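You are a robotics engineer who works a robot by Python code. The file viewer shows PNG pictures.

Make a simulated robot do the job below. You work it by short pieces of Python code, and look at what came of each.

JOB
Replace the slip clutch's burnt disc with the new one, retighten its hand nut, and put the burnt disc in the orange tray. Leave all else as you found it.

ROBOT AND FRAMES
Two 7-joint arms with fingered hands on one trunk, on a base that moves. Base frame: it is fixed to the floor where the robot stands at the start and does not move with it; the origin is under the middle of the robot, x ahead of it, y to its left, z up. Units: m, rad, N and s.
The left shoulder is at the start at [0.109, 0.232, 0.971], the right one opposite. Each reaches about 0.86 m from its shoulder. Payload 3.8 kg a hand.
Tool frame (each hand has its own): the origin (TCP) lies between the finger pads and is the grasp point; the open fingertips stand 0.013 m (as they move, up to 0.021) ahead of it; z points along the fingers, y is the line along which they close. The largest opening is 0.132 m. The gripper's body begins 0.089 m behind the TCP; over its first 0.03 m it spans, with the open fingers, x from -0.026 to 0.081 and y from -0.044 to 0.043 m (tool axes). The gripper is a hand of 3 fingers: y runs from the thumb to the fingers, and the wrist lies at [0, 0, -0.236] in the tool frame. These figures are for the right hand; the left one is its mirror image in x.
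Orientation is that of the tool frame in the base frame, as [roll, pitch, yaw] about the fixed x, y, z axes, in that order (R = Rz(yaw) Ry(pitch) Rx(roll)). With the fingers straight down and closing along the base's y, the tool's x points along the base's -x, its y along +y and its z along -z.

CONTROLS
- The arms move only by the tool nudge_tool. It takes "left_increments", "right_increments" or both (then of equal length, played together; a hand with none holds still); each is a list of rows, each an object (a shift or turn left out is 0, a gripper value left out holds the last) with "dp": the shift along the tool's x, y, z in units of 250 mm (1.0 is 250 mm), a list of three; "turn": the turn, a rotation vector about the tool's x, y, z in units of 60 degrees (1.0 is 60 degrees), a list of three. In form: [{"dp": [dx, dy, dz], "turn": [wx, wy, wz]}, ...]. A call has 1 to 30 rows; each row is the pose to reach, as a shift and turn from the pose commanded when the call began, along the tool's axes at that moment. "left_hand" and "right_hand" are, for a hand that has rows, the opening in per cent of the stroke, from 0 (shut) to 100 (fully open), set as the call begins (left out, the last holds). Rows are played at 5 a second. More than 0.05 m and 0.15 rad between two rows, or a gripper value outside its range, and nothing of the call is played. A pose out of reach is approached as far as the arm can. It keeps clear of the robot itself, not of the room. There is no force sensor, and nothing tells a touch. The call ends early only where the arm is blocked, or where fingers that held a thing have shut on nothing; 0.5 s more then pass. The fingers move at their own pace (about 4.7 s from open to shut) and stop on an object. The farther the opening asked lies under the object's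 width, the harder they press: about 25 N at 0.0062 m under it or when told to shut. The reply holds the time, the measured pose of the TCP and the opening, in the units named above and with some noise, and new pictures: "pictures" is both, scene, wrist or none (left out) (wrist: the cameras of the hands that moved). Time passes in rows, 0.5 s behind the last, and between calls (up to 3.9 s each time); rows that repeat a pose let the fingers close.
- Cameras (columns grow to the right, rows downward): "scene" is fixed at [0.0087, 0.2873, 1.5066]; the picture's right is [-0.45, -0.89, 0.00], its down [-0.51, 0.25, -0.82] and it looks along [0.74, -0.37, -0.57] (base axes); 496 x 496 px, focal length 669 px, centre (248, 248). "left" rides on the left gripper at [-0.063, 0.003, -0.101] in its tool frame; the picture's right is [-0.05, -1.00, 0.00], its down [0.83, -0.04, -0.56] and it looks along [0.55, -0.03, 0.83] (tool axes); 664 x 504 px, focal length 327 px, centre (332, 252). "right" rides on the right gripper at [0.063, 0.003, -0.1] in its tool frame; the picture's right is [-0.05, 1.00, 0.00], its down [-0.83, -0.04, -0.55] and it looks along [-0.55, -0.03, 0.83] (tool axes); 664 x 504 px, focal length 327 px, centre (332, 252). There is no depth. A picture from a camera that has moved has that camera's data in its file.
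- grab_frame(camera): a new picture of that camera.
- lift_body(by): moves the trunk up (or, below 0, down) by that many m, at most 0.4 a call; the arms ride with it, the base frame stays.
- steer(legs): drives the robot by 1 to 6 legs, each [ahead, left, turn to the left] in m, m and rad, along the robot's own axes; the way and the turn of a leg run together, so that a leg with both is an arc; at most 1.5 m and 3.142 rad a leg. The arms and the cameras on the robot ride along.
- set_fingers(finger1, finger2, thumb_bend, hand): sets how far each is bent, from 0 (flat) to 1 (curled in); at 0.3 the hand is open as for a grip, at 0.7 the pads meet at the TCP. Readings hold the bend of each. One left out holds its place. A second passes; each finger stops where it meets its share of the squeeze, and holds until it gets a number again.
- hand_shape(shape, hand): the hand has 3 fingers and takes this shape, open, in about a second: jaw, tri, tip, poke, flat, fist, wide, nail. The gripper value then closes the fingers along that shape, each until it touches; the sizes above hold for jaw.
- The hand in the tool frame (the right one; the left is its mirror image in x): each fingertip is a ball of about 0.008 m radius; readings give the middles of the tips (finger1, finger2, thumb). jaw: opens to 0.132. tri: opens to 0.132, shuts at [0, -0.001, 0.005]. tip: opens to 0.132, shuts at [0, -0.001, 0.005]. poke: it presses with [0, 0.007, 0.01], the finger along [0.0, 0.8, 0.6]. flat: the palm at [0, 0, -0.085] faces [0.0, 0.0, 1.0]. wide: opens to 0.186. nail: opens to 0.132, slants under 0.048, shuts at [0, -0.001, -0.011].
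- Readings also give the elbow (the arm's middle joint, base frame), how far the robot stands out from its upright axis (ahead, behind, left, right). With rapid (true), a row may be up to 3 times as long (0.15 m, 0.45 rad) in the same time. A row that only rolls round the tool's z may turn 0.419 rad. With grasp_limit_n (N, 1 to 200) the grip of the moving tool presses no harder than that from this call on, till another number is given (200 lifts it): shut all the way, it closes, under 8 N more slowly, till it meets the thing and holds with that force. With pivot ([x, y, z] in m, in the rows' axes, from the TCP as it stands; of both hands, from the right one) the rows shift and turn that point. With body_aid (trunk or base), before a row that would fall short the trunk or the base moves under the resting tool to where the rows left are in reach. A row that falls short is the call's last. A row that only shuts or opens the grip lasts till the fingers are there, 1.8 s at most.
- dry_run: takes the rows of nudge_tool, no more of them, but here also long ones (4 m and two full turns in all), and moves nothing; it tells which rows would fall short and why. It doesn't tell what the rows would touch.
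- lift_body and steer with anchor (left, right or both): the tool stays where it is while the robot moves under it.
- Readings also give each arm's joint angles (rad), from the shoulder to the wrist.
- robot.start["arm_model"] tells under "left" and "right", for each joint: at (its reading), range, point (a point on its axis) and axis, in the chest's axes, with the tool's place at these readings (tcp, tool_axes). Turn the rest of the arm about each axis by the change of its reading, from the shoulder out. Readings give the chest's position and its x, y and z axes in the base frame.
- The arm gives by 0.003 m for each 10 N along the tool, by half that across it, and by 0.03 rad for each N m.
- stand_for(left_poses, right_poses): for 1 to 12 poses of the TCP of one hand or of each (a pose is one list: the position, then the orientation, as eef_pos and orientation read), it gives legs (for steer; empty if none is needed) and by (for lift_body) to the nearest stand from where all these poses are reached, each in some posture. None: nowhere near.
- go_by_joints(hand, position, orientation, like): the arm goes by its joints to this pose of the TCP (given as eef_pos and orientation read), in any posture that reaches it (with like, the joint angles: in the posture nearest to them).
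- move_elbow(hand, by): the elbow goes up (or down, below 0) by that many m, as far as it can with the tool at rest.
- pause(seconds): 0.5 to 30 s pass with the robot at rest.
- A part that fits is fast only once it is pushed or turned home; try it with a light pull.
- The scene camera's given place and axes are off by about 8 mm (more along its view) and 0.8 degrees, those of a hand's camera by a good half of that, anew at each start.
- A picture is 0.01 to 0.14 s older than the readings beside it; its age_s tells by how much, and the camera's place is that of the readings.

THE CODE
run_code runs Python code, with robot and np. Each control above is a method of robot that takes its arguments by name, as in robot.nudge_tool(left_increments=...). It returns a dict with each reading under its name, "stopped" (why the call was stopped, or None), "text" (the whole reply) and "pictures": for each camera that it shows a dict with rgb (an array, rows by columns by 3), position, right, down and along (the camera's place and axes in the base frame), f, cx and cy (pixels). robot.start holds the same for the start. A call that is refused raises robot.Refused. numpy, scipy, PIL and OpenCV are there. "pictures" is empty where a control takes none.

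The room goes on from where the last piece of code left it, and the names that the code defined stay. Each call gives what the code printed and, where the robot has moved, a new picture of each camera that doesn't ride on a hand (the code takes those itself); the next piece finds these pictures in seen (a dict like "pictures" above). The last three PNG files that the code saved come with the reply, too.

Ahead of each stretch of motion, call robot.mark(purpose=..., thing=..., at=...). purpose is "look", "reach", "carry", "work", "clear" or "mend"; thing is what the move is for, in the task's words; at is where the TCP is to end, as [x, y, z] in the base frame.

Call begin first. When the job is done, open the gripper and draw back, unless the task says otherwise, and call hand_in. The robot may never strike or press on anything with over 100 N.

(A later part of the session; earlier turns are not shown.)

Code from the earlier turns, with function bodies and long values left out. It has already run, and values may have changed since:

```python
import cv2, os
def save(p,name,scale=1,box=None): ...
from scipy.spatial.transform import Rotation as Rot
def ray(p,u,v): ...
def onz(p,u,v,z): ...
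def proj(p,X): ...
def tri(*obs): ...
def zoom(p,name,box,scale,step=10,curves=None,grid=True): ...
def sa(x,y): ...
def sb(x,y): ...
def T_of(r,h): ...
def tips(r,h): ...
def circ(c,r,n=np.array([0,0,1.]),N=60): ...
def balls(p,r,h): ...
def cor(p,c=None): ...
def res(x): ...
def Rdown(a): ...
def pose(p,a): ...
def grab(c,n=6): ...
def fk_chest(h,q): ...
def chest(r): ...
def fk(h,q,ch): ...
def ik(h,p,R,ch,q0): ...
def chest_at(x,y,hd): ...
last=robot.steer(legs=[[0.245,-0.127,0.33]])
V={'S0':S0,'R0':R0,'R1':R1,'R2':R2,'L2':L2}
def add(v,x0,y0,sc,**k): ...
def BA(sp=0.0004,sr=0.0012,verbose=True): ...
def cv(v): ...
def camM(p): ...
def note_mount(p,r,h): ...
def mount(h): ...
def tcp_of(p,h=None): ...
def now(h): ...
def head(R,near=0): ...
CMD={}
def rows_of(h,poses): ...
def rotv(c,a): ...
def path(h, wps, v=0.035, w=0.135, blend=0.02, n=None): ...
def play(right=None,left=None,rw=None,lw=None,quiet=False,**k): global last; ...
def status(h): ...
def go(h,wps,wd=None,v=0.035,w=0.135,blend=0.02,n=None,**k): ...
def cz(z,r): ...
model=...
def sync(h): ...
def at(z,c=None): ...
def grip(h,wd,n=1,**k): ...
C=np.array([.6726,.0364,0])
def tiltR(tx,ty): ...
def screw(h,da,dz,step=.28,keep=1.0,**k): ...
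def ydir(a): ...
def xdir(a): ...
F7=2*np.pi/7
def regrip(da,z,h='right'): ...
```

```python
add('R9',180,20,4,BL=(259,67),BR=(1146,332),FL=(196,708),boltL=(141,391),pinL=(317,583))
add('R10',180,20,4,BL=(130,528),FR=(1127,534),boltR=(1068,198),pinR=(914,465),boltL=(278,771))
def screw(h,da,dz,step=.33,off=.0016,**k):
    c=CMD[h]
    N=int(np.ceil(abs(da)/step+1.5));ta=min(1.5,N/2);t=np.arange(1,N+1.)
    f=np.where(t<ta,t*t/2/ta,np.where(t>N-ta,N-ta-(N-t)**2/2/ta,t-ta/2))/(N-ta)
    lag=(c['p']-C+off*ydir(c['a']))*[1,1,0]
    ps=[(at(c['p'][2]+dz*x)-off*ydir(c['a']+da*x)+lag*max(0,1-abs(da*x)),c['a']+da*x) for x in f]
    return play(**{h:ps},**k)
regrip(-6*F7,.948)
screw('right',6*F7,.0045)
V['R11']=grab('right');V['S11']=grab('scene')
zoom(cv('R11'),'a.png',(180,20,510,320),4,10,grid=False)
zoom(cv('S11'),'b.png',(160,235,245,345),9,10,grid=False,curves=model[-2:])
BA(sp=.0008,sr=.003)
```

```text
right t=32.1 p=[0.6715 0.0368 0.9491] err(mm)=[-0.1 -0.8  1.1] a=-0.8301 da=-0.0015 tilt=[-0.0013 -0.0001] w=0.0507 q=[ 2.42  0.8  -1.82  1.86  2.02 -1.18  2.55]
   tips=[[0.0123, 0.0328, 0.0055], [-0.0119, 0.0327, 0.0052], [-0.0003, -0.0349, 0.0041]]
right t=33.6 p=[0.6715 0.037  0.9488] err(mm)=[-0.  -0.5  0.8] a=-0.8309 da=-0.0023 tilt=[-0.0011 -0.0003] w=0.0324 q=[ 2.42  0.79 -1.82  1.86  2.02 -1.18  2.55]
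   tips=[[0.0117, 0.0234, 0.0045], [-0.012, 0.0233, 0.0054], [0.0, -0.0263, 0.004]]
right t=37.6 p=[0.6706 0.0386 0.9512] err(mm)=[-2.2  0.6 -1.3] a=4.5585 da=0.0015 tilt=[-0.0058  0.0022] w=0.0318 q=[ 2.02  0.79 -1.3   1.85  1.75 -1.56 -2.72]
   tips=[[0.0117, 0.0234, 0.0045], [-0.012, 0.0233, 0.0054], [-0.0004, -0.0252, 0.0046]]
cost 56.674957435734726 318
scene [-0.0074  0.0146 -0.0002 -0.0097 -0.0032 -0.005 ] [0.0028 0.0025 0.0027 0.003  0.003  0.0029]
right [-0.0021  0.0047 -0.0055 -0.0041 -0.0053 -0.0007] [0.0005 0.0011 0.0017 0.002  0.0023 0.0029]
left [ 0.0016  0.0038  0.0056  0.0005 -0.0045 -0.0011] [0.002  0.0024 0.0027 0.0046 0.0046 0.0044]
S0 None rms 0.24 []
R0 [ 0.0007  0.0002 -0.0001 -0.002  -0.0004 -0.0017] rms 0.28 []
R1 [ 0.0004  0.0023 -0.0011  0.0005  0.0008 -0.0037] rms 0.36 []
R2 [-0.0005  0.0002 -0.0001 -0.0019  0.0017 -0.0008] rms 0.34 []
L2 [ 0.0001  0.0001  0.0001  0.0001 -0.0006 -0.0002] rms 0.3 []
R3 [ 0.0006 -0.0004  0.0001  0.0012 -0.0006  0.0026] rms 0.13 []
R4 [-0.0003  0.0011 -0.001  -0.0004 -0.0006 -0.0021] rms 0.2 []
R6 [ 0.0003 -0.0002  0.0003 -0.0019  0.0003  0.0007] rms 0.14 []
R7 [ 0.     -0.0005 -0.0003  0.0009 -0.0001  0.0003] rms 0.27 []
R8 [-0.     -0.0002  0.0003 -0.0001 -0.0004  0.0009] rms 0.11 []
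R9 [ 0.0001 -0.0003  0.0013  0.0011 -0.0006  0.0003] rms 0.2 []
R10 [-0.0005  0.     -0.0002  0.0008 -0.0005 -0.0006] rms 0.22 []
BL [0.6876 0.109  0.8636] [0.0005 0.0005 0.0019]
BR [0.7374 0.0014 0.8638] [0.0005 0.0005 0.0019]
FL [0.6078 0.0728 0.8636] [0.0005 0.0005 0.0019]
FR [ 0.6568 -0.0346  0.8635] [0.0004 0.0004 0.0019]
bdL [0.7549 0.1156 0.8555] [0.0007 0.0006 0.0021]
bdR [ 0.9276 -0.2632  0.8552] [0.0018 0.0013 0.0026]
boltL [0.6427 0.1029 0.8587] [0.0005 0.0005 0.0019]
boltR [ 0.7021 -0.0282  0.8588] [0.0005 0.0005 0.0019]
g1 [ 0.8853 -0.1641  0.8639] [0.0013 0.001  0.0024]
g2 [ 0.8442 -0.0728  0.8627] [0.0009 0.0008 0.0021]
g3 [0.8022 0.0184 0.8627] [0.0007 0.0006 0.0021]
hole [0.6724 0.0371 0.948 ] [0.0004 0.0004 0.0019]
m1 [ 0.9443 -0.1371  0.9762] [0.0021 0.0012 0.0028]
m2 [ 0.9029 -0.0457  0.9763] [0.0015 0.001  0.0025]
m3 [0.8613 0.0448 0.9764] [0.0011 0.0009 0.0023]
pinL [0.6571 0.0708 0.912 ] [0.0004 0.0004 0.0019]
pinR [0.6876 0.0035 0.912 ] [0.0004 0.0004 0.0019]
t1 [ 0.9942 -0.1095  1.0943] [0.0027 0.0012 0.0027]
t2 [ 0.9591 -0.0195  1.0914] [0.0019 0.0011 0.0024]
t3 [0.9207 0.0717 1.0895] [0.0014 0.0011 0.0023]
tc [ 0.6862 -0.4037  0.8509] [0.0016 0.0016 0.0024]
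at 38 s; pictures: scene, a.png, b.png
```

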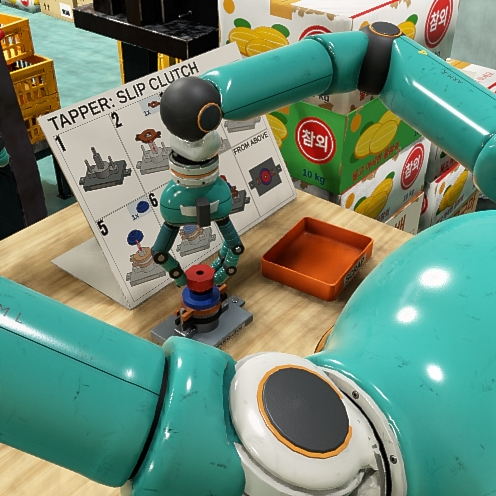

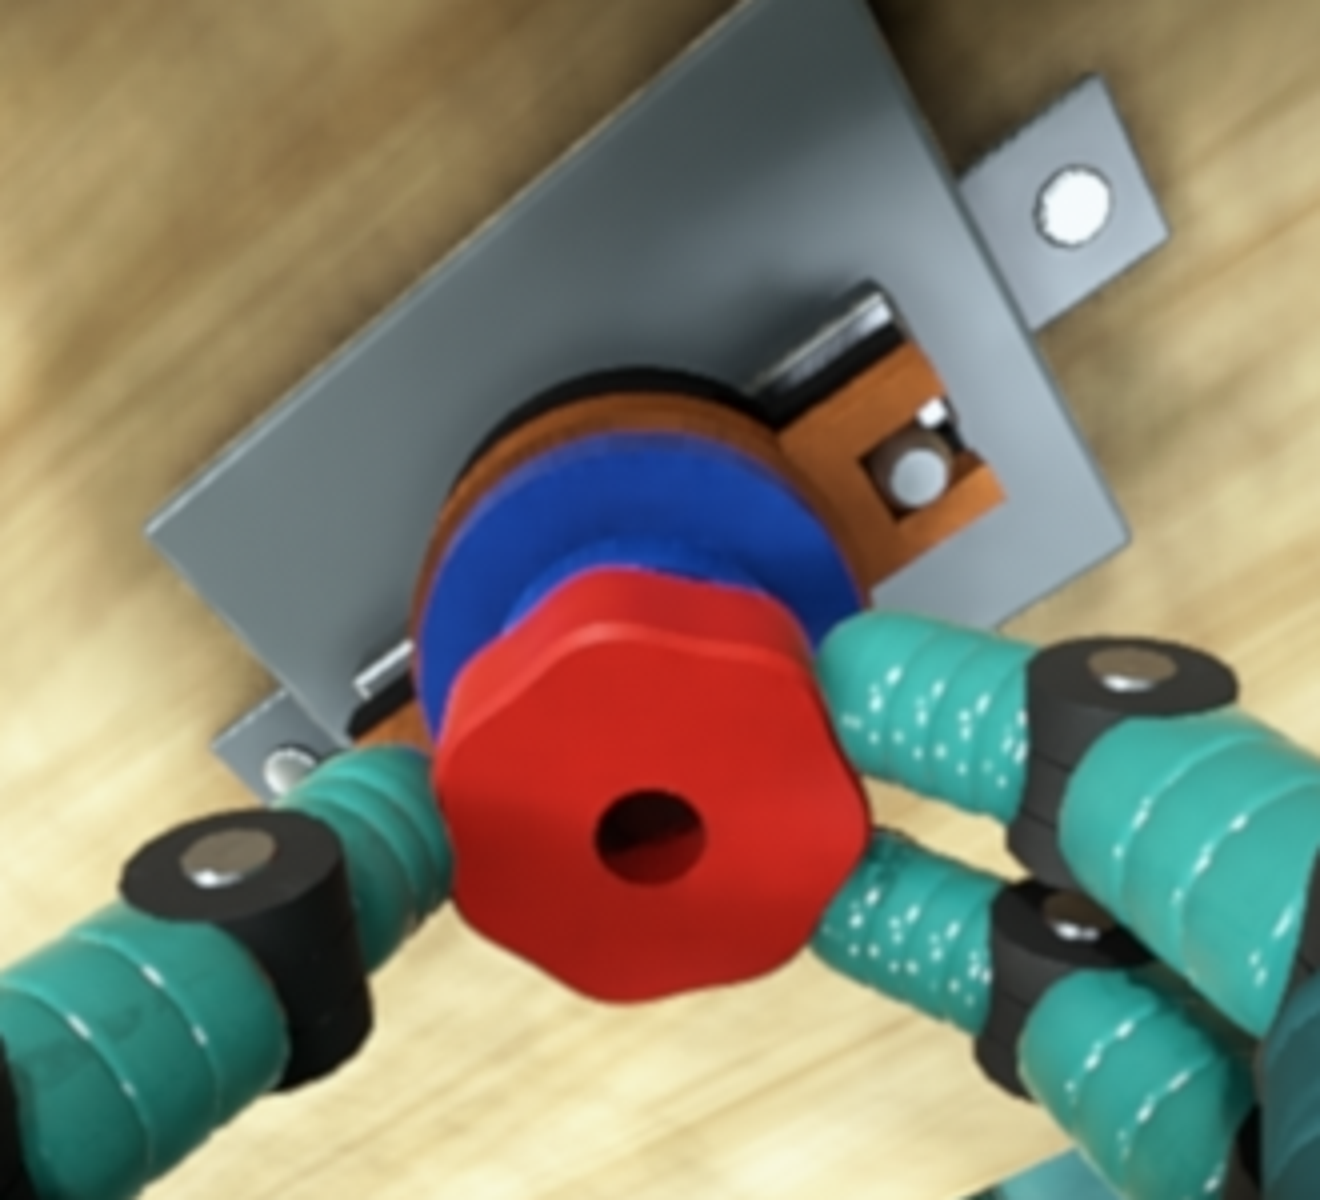

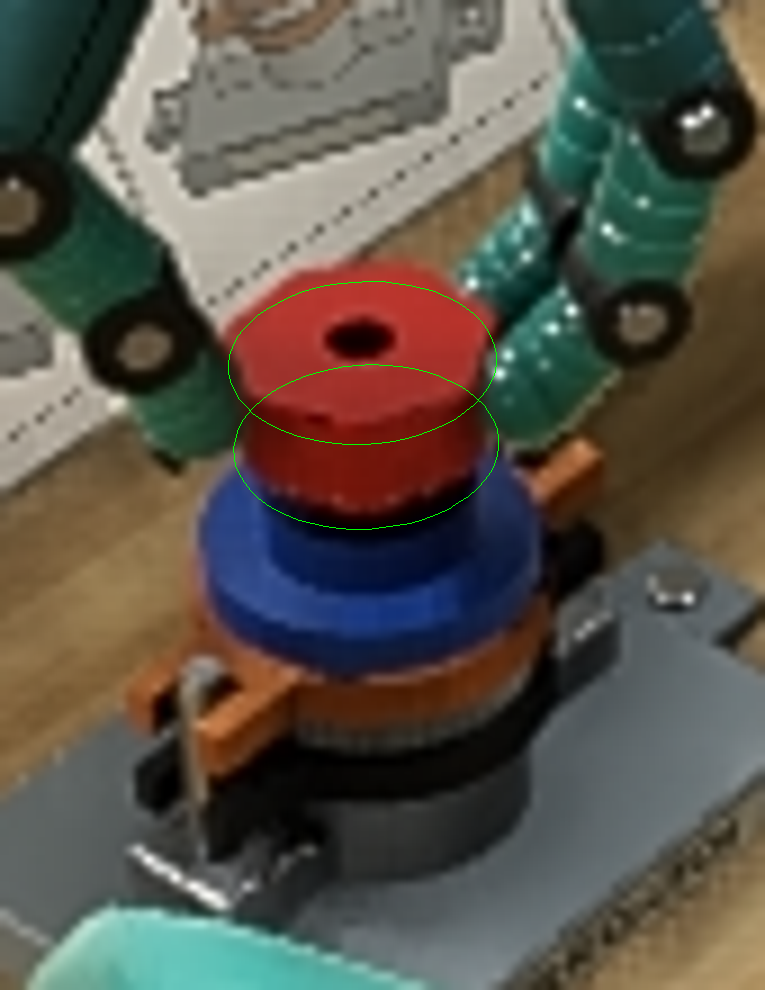

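```python
C=np.array([.6724,.0371,0])
def nutz(p):
    im=p['rgb'].astype(float)[258:280,194:206];g=im[...,0]
    from scipy import ndimage as ndi
    m=(g<np.median(g)*.6)|((im[...,0]-im[...,1])<50)
    lab,n=ndi.label(m);best=None
    for i in range(1,n+1):
        ys,xs=np.nonzero(lab==i)
        if xs.min()>0 and xs.max()<11 and len(xs)>12: best=i
    mm=ndi.binary_dilation(lab==best);red=im[...,0]-im[...,1];w=np.clip(1-red/np.median(red),0,1)*mm
    ys,xs=np.mgrid[258:280,194:206];u=(w*xs).sum()/w.sum()+.5;v=(w*ys).sum()/w.sum()+.5
    zs=np.linspace(.94,.98,401);vs=proj(cor(p),np.array([at(z) for z in zs]))[:,1];return round(float(zs[np.argmin(abs(vs-v))]),4)
print([nutz(V[k]) for k in['S0','S8','S10','S11']])
regrip(-6*F7,.9495)
screw('right',6*F7,.0055)
V['R12']=grab('right');V['S12']=grab('scene');print(nutz(V['S12']))
zoom(cv('R12'),'a.png',(180,20,510,320),3,10,grid=False)
zoom(cv('S12'),'b.png',(160,235,245,345),7,10,grid=False,curves=model[-2:])
```

```text
[0.9478, 0.949, 0.9505, 0.9517]
right t=42.0 p=[0.6711 0.0374 0.9501] err(mm)=[-0.2 -0.9  0.6] a=-0.8341 da=-0.0055 tilt=[0.0003 0.0017] w=0.0509 q=[ 2.42  0.79 -1.81  1.86  2.02 -1.18  2.56]
   tips=[[0.0124, 0.034, 0.0065], [-0.012, 0.033, 0.0051], [0.0, -0.0351, 0.0041]]
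right t=43.5 p=[0.67   0.0373 0.9497] err(mm)=[-1.3 -1.   0.2] a=-0.8282 da=0.0004 tilt=[0.0021 0.0018] w=0.0325 q=[ 2.42  0.79 -1.81  1.86  2.02 -1.18  2.55]
   tips=[[0.012, 0.0243, 0.0048], [-0.0121, 0.0229, 0.0055], [-0.0005, -0.0249, 0.0042]]
right t=47.5 p=[0.6722 0.0387 0.9518] err(mm)=[-0.4  0.  -3.2] a=4.5610 da=0.0040 tilt=[-0.0081 -0.0018] w=0.031 q=[ 2.02  0.79 -1.29  1.85  1.75 -1.57 -2.72]
   tips=[[0.0113, 0.0234, 0.005], [-0.0121, 0.0229, 0.0055], [-0.0005, -0.0249, 0.0042]]
0.9531
at 47 s; pictures: scene, a.png, b.png
```

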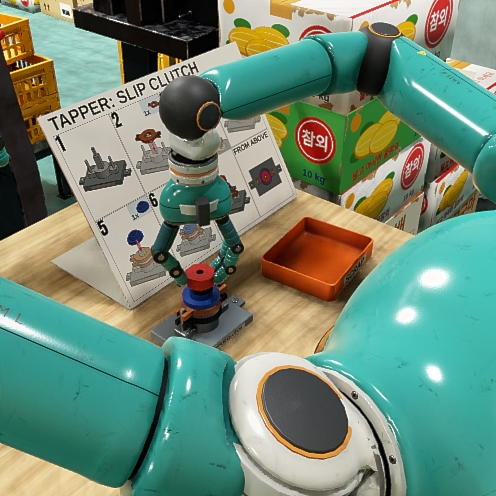

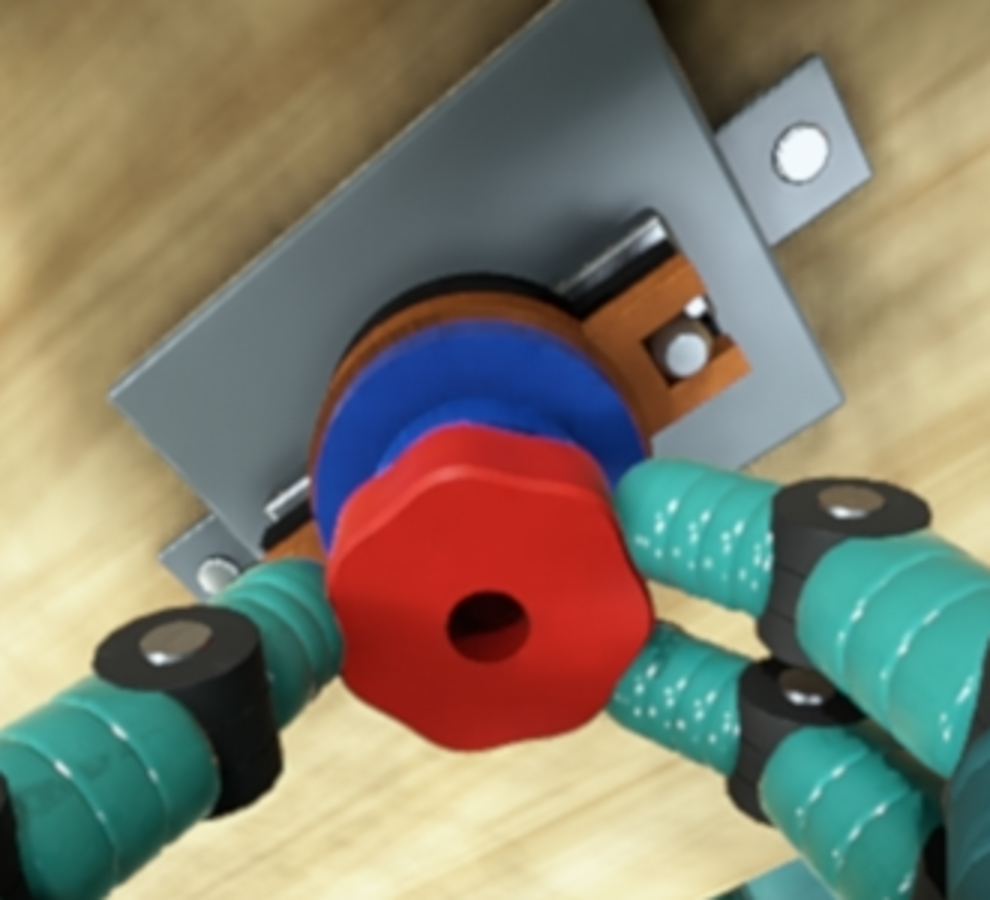

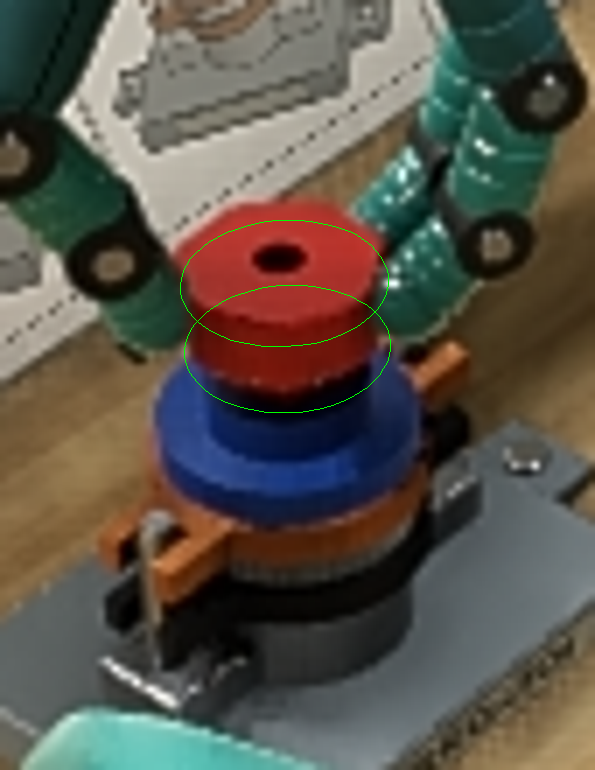

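```python
NZ=[.9478,.949,.9505,.9517,.9531]
for i in range(3):
    regrip(-6*F7,NZ[-1]-.0025)
    screw('right',6*F7,.0055)
    s_=grab('scene');NZ.append(nutz(s_));print(NZ)
    if not .0008<NZ[-1]-NZ[-2]<.0019: break
r_=grab('right')
zoom(cor(r_),'a.png',(180,20,510,320),3,10,grid=False)
zoom(cor(s_),'b.png',(160,235,245,345),7,10,grid=False,curves=model[-2:])
```

```text
right t=52.0 p=[0.6706 0.0376 0.9515] err(mm)=[-0.7 -0.7  0.9] a=-0.8323 da=-0.0037 tilt=[-0.0036  0.0004] w=0.0499 q=[ 2.41  0.8  -1.8   1.85  2.02 -1.19  2.56]
   tips=[[0.0116, 0.0343, 0.006], [-0.012, 0.0333, 0.0043], [0.0003, -0.0338, 0.0039]]
right t=53.4 p=[0.6705 0.038  0.9497] err(mm)=[-0.8 -0.3 -0.9] a=-0.8282 da=0.0004 tilt=[-0.0022 -0.0004] w=0.0331 q=[ 2.41  0.8  -1.8   1.85  2.02 -1.19  2.55]
   tips=[[0.0125, 0.0247, 0.0047], [-0.0118, 0.0245, 0.0044], [-0.0009, -0.0241, 0.0038]]
right t=57.4 p=[0.6728 0.0381 0.9574] err(mm)=[ 0.1 -0.6  1.3] a=4.5572 da=0.0002 tilt=[-0.0001  0.0051] w=0.0331 q=[ 2.02  0.79 -1.28  1.85  1.76 -1.58 -2.72]
   tips=[[0.0125, 0.0247, 0.0047], [-0.0118, 0.0245, 0.0044], [-0.0009, -0.0241, 0.0038]]
[0.9478, 0.949, 0.9505, 0.9517, 0.9531, 0.9604]
at 57 s; pictures: scene, a.png, b.png
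```

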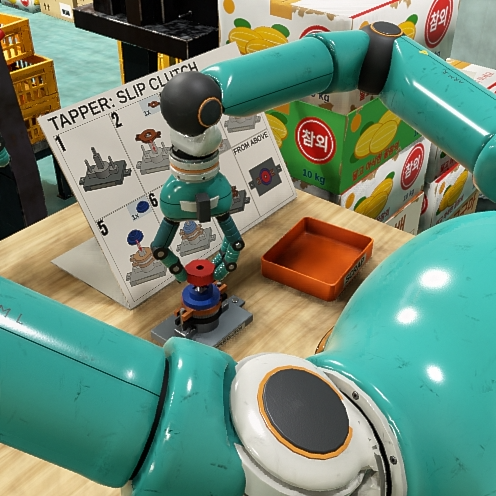

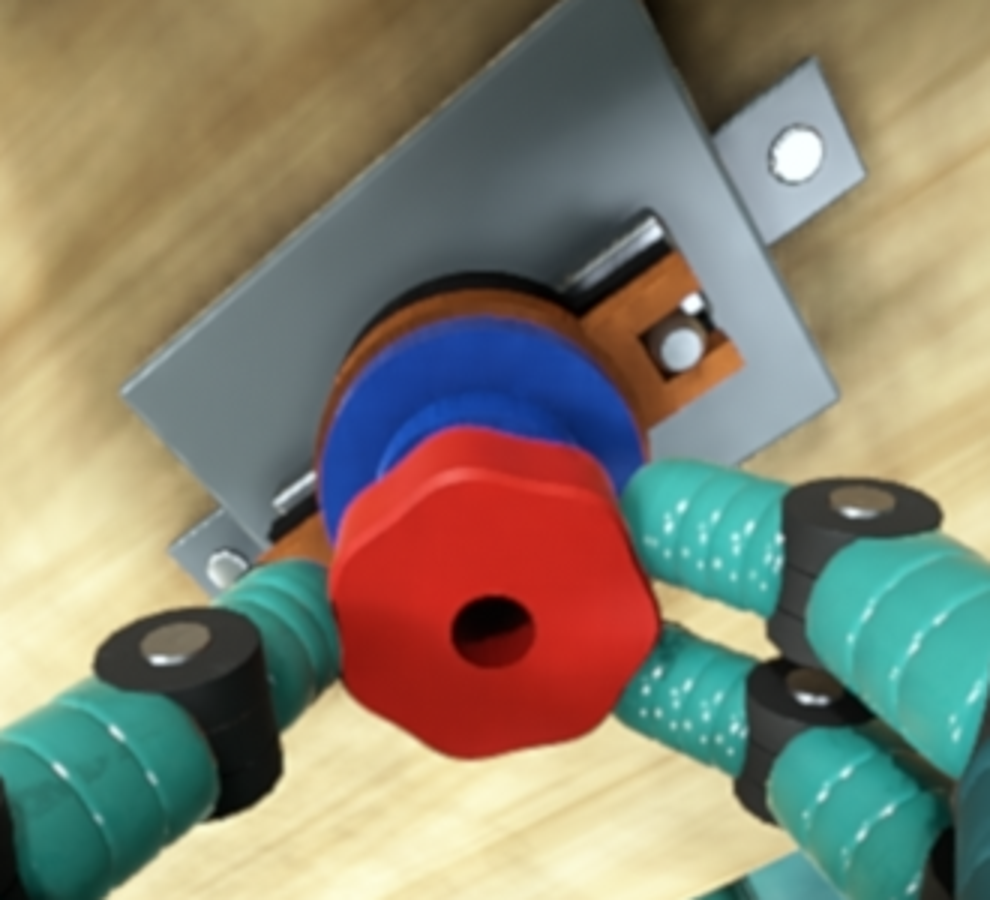

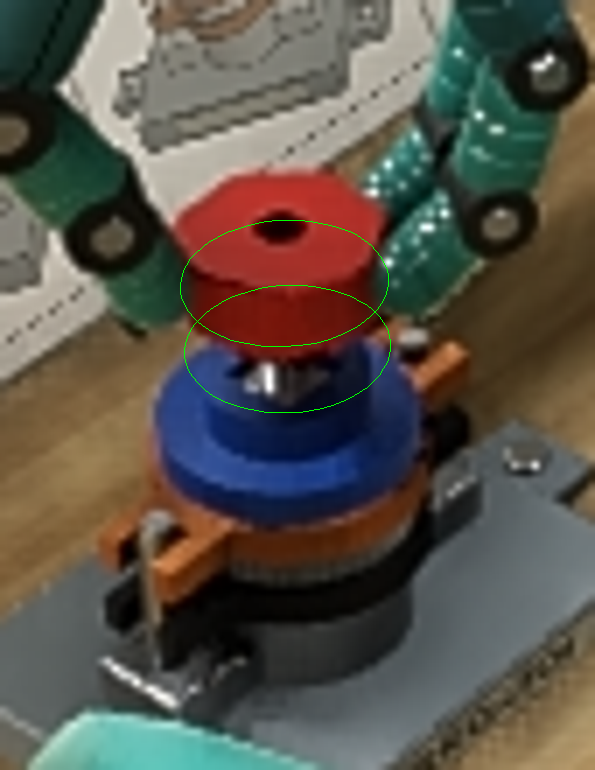

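```python
TH=np.radians(24.45);nU=ydir(TH);nW=xdir(TH);AD=TH+np.pi
PN=C-.10*nU+.04*nW;PS=C-.08*nU+.13*nW;PO=C+.025*nU+.15*nW;PB=C-.08*nU+.21*nW
robot.mark(purpose='carry',thing='hand nut to the bench',at=list(at(.873,PN)))
c=CMD['right']
go('right',[(at(.995,c['p']),c['a'])],v=.015)
V['R13']=grab('right');V['S13']=grab('scene',10);V['L13']=grab('left')
zoom(cv('R13'),'a.png',(220,40,480,320),4,10,grid=False)
zoom(cv('S13'),'b.png',(160,215,245,345),9,10,grid=False,curves=balls(cv('S13'),last,'right')+[cz(.925,.016),cz(.9165,.016),cz(.9165,.026),cz(.944,.004)])
zoom(cv('L13'),'c.png',(500,130,664,260),8,10,grid=False,curves=balls(cv('L13'),last,'right')+[cz(.925,.016),cz(.9165,.016),cz(.9165,.026),cz(.944,.004)])
```

```text
right t=58.6 p=[0.6723 0.0378 0.996 ] err(mm)=[-0.3 -0.9  1. ] a=4.5519 da=-0.0051 tilt=[-0.002   0.0076] w=0.0328 q=[ 2.08  0.8  -1.25  1.82  1.83 -1.63 -2.73]
   tips=[[0.0125, 0.0247, 0.0047], [-0.0118, 0.0245, 0.0044], [-0.0009, -0.0241, 0.0038]]
at 59 s; pictures: scene, a.png, b.png, c.png
```

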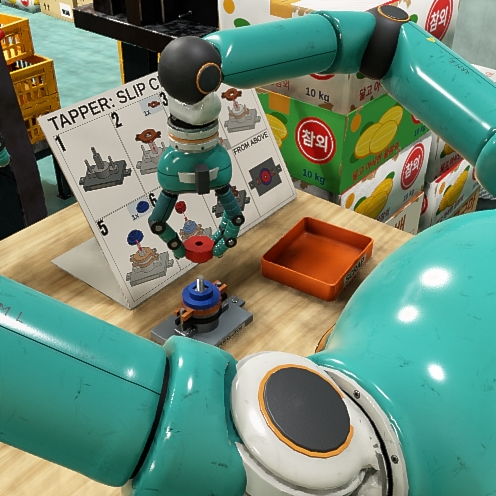

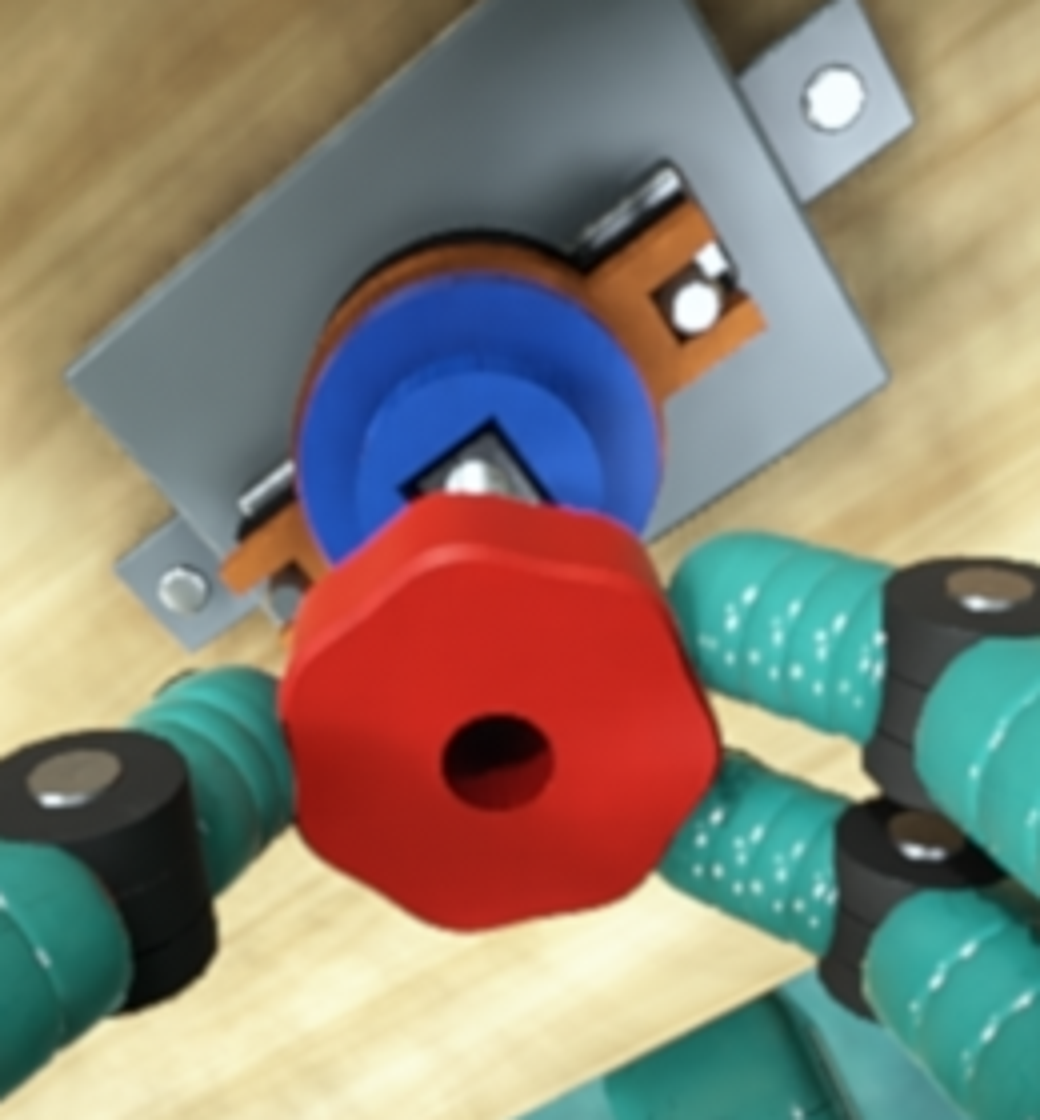

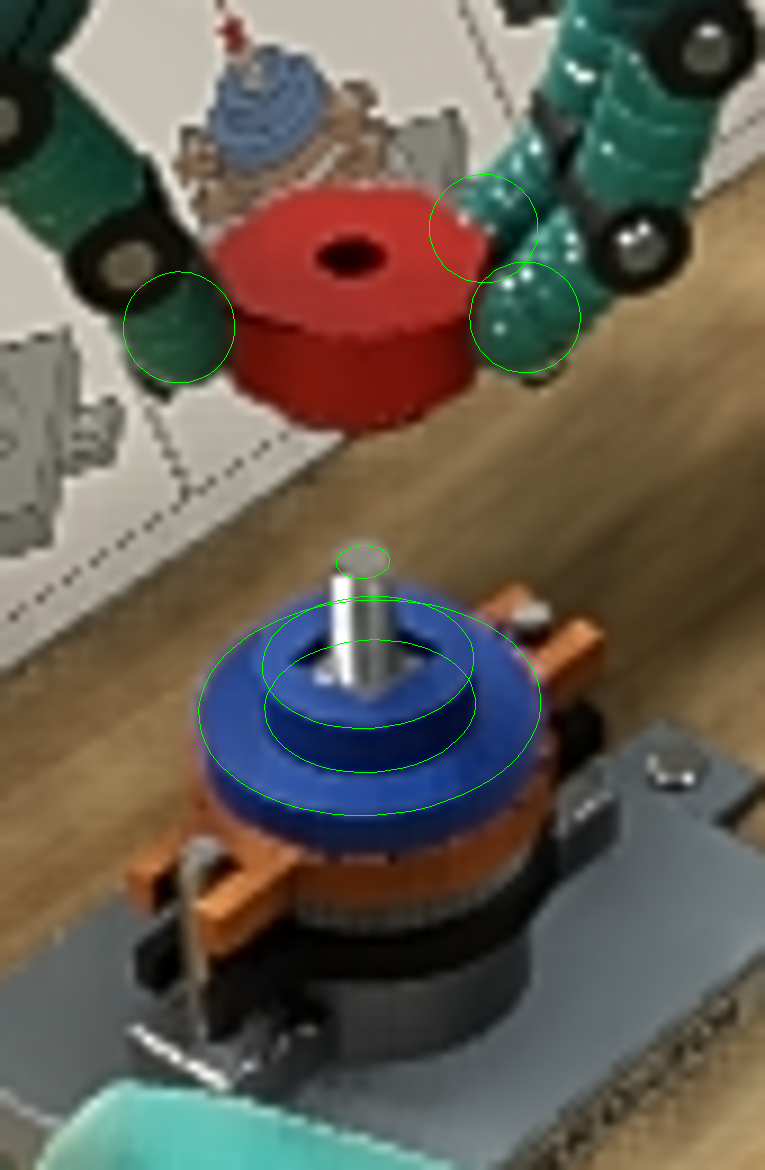

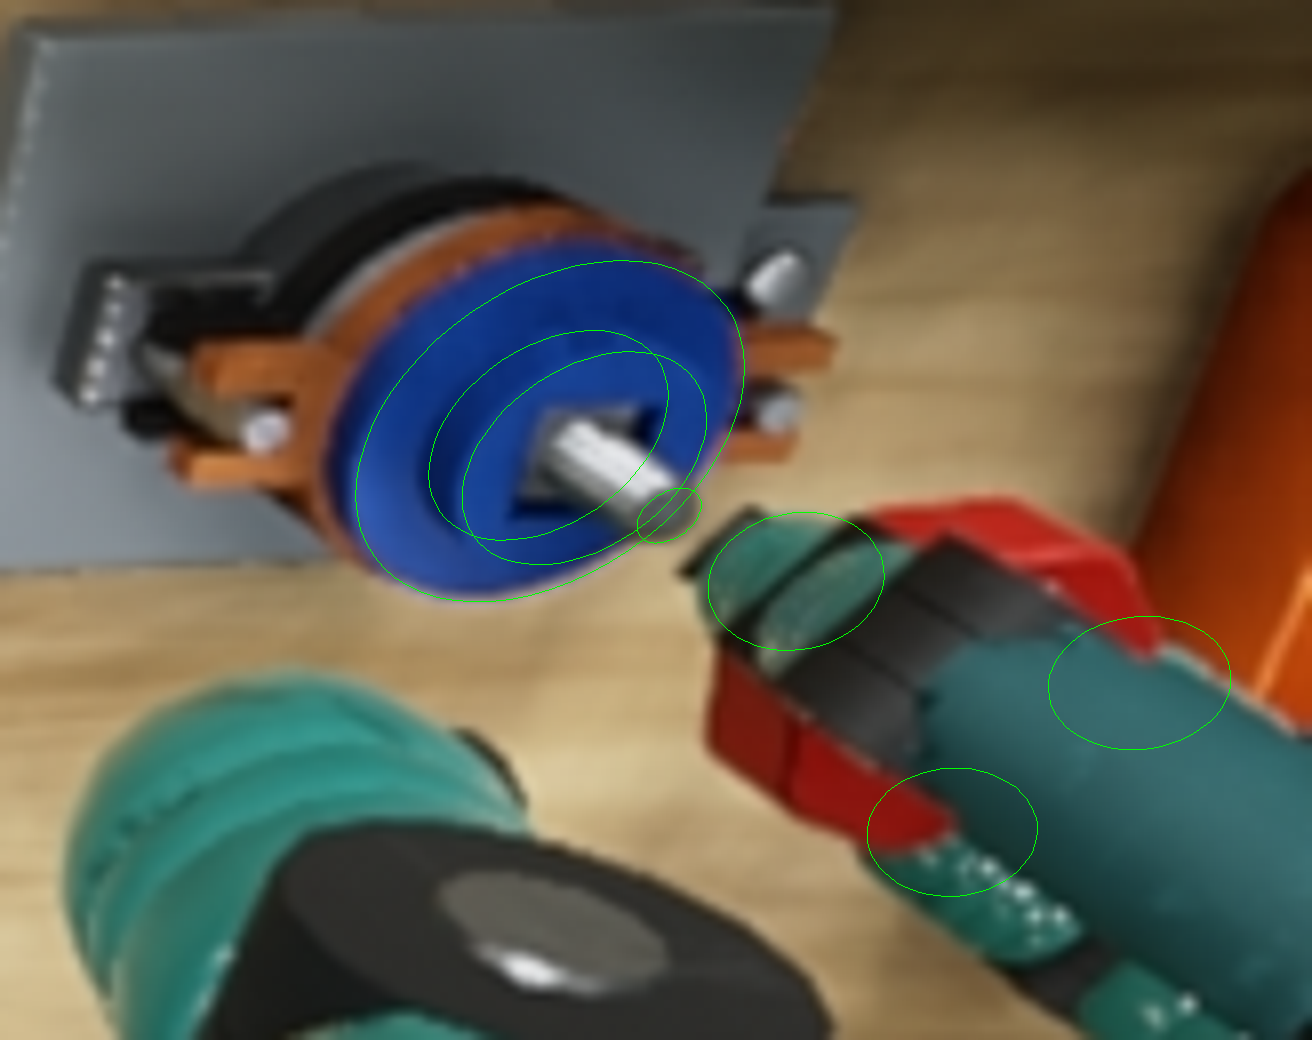

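```python
add('R13',220,40,4,BL=(66,379),FR=(890,379),boltR=(834,98),pinR=(695,308),boltL=(182,589))
go('right',[(at(.975,PN),AD),(at(.885,PN),AD)],blend=.04)
V['R14']=grab('right')
go('right',[(at(.872,PN),AD)],v=.007)
V['R15']=grab('right');V['L15']=grab('left')
print(last['right_eef_pos'])
save(V['R14'],'a.png',1.5);save(V['R15'],'b.png',1.5);save(V['L15'],'c.png',1.5)
```

```text
right t=61.2 p=[0.5637 0.0302 0.8871] err(mm)=[-1.1 -2.   2.1] a=3.5717 da=0.0034 tilt=[-0.0054  0.0015] w=0.0331 q=[ 2.06  0.68 -1.47  2.14  1.66 -1.36 -1.35]
   tips=[[0.0125, 0.0247, 0.0047], [-0.0119, 0.023, 0.005], [-0.0009, -0.0241, 0.0038]]
right t=62.3 p=[0.5646 0.0306 0.8731] err(mm)=[-0.2 -1.5  1.1] a=3.5721 da=0.0038 tilt=[-0.0053  0.001 ] w=0.0331 q=[ 2.04  0.66 -1.49  2.13  1.62 -1.35 -1.34]
   tips=[[0.0125, 0.0247, 0.0047], [-0.0119, 0.023, 0.005], [-0.0009, -0.0241, 0.0038]]
[0.5644, 0.0319, 0.8721]
at 62 s; pictures: scene, a.png, b.png, c.png
```

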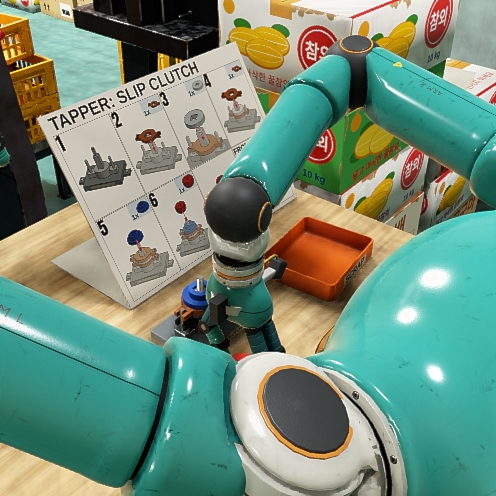

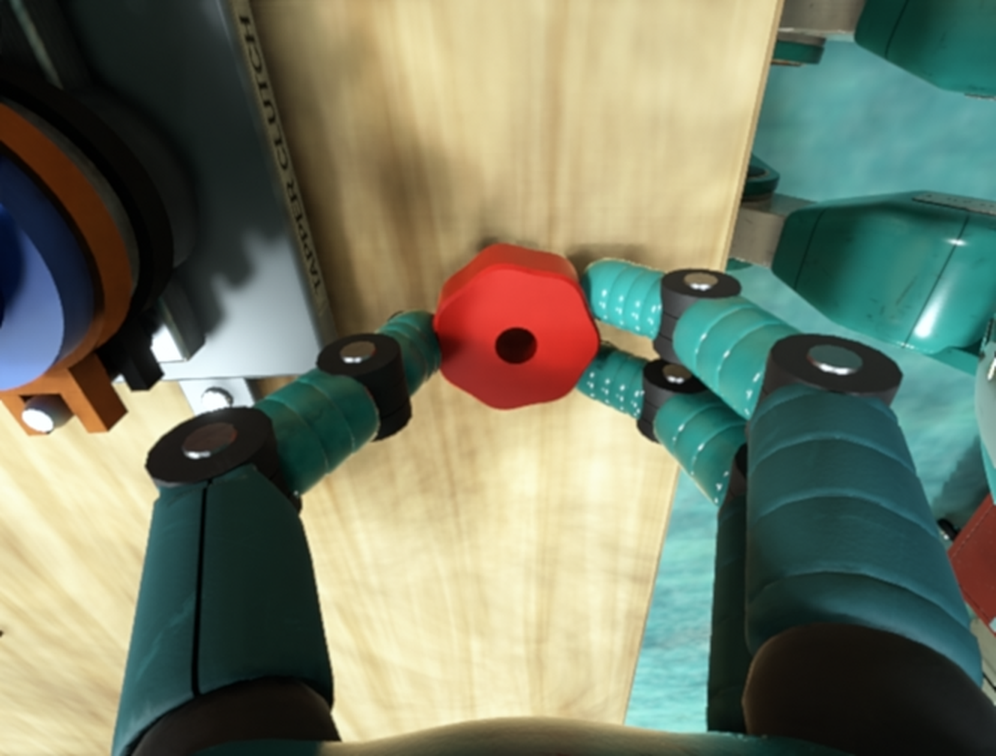

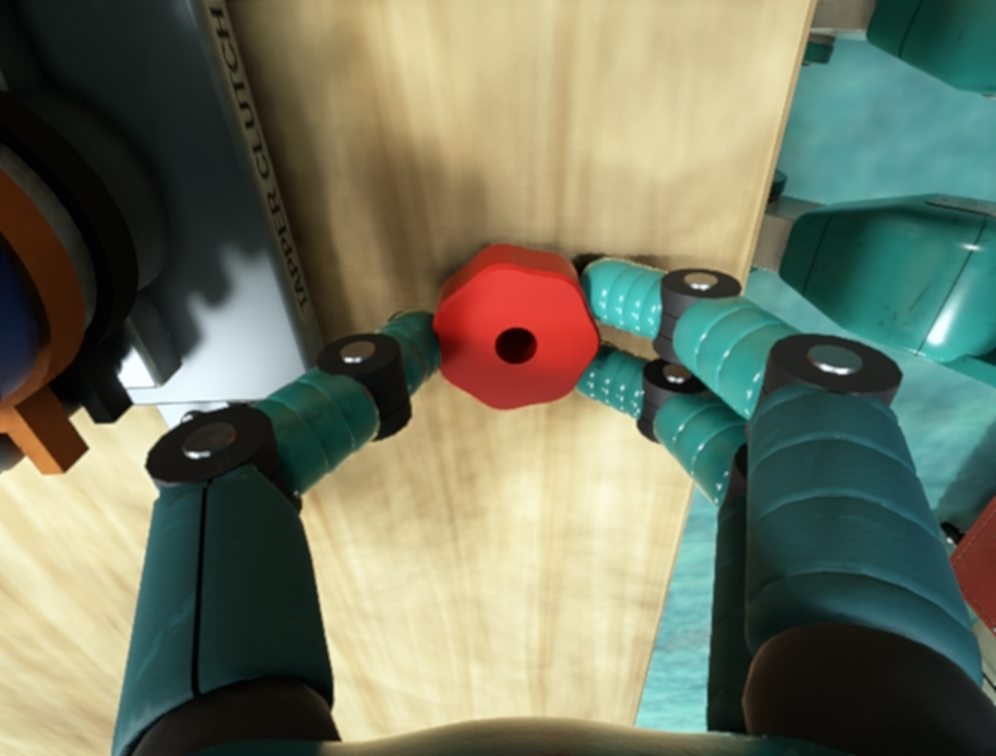

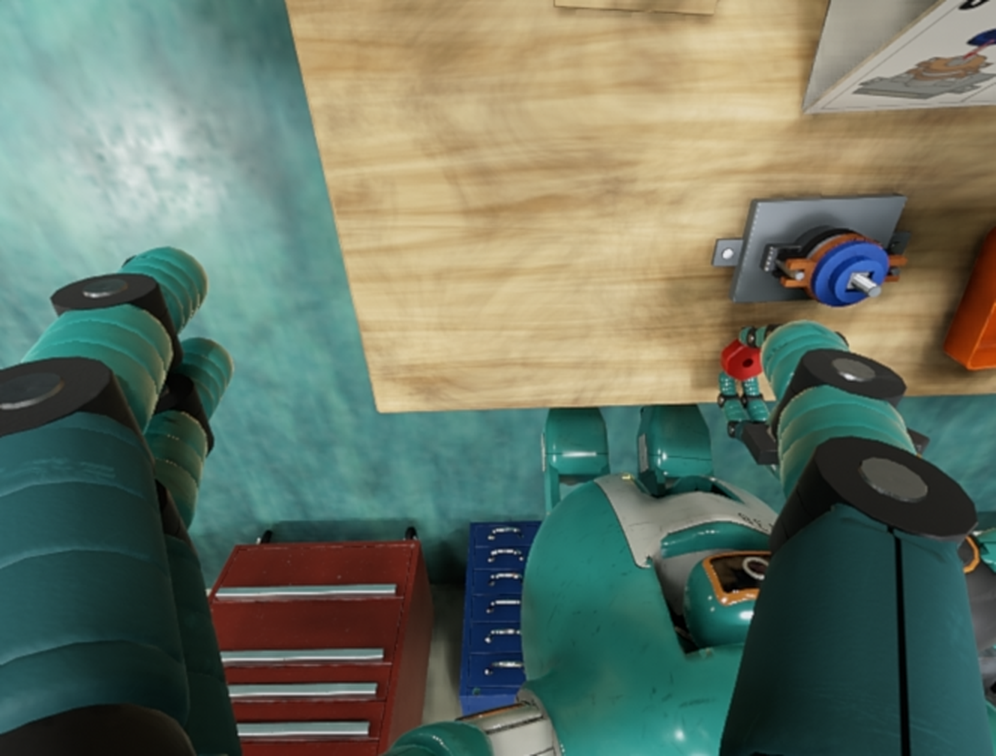

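```python
def ecc(a,b,box):
    f=lambda p:(p['rgb'][box[1]:box[3],box[0]:box[2],0].astype(np.float32)-p['rgb'][box[1]:box[3],box[0]:box[2],1])
    W=np.eye(2,3,dtype=np.float32);cc,W=cv2.findTransformECC(f(a),f(b),W,cv2.MOTION_TRANSLATION);return W[:,2],cc
print(ecc(V['R14'],V['R15'],(320,210,368,250)),ecc(V['R13'],V['R14'],(320,210,368,250)))
def rect(c,hu,hw,z,a=None):
    a=TH if a is None else a
    return np.array([at(z,c)+su*hu*ydir(a)+sw*hw*xdir(a) for su,sw in[(1,1),(1,-1),(-1,-1),(-1,1),(1,1)]])
base=[rect(C,.044,.059,.8636),rect(C,.044,.059,.8536),rect(C,.044,.059,.8516)]
zoom(cv('R15'),'a.png',(0,0,260,330),4,10,grid=False,curves=base+[cz(.9095,.0275),cz(.9015,.0275),cz(.8935,.0275),cz(.8855,.0275)])
zoom(cv('R0'),'b.png',(430,295,530,400),10,10,grid=False,curves=base)
zoom(cv('S0'),'c.png',(140,290,265,375),10,10,grid=False,curves=base)
```

```text
(array([ 0.0393, -0.1066], dtype=float32), 0.9968053448140258) (array([-0.0025,  0.9117], dtype=float32), 0.9605787196989874)
at 62 s; pictures: a.png, b.png, c.png
```

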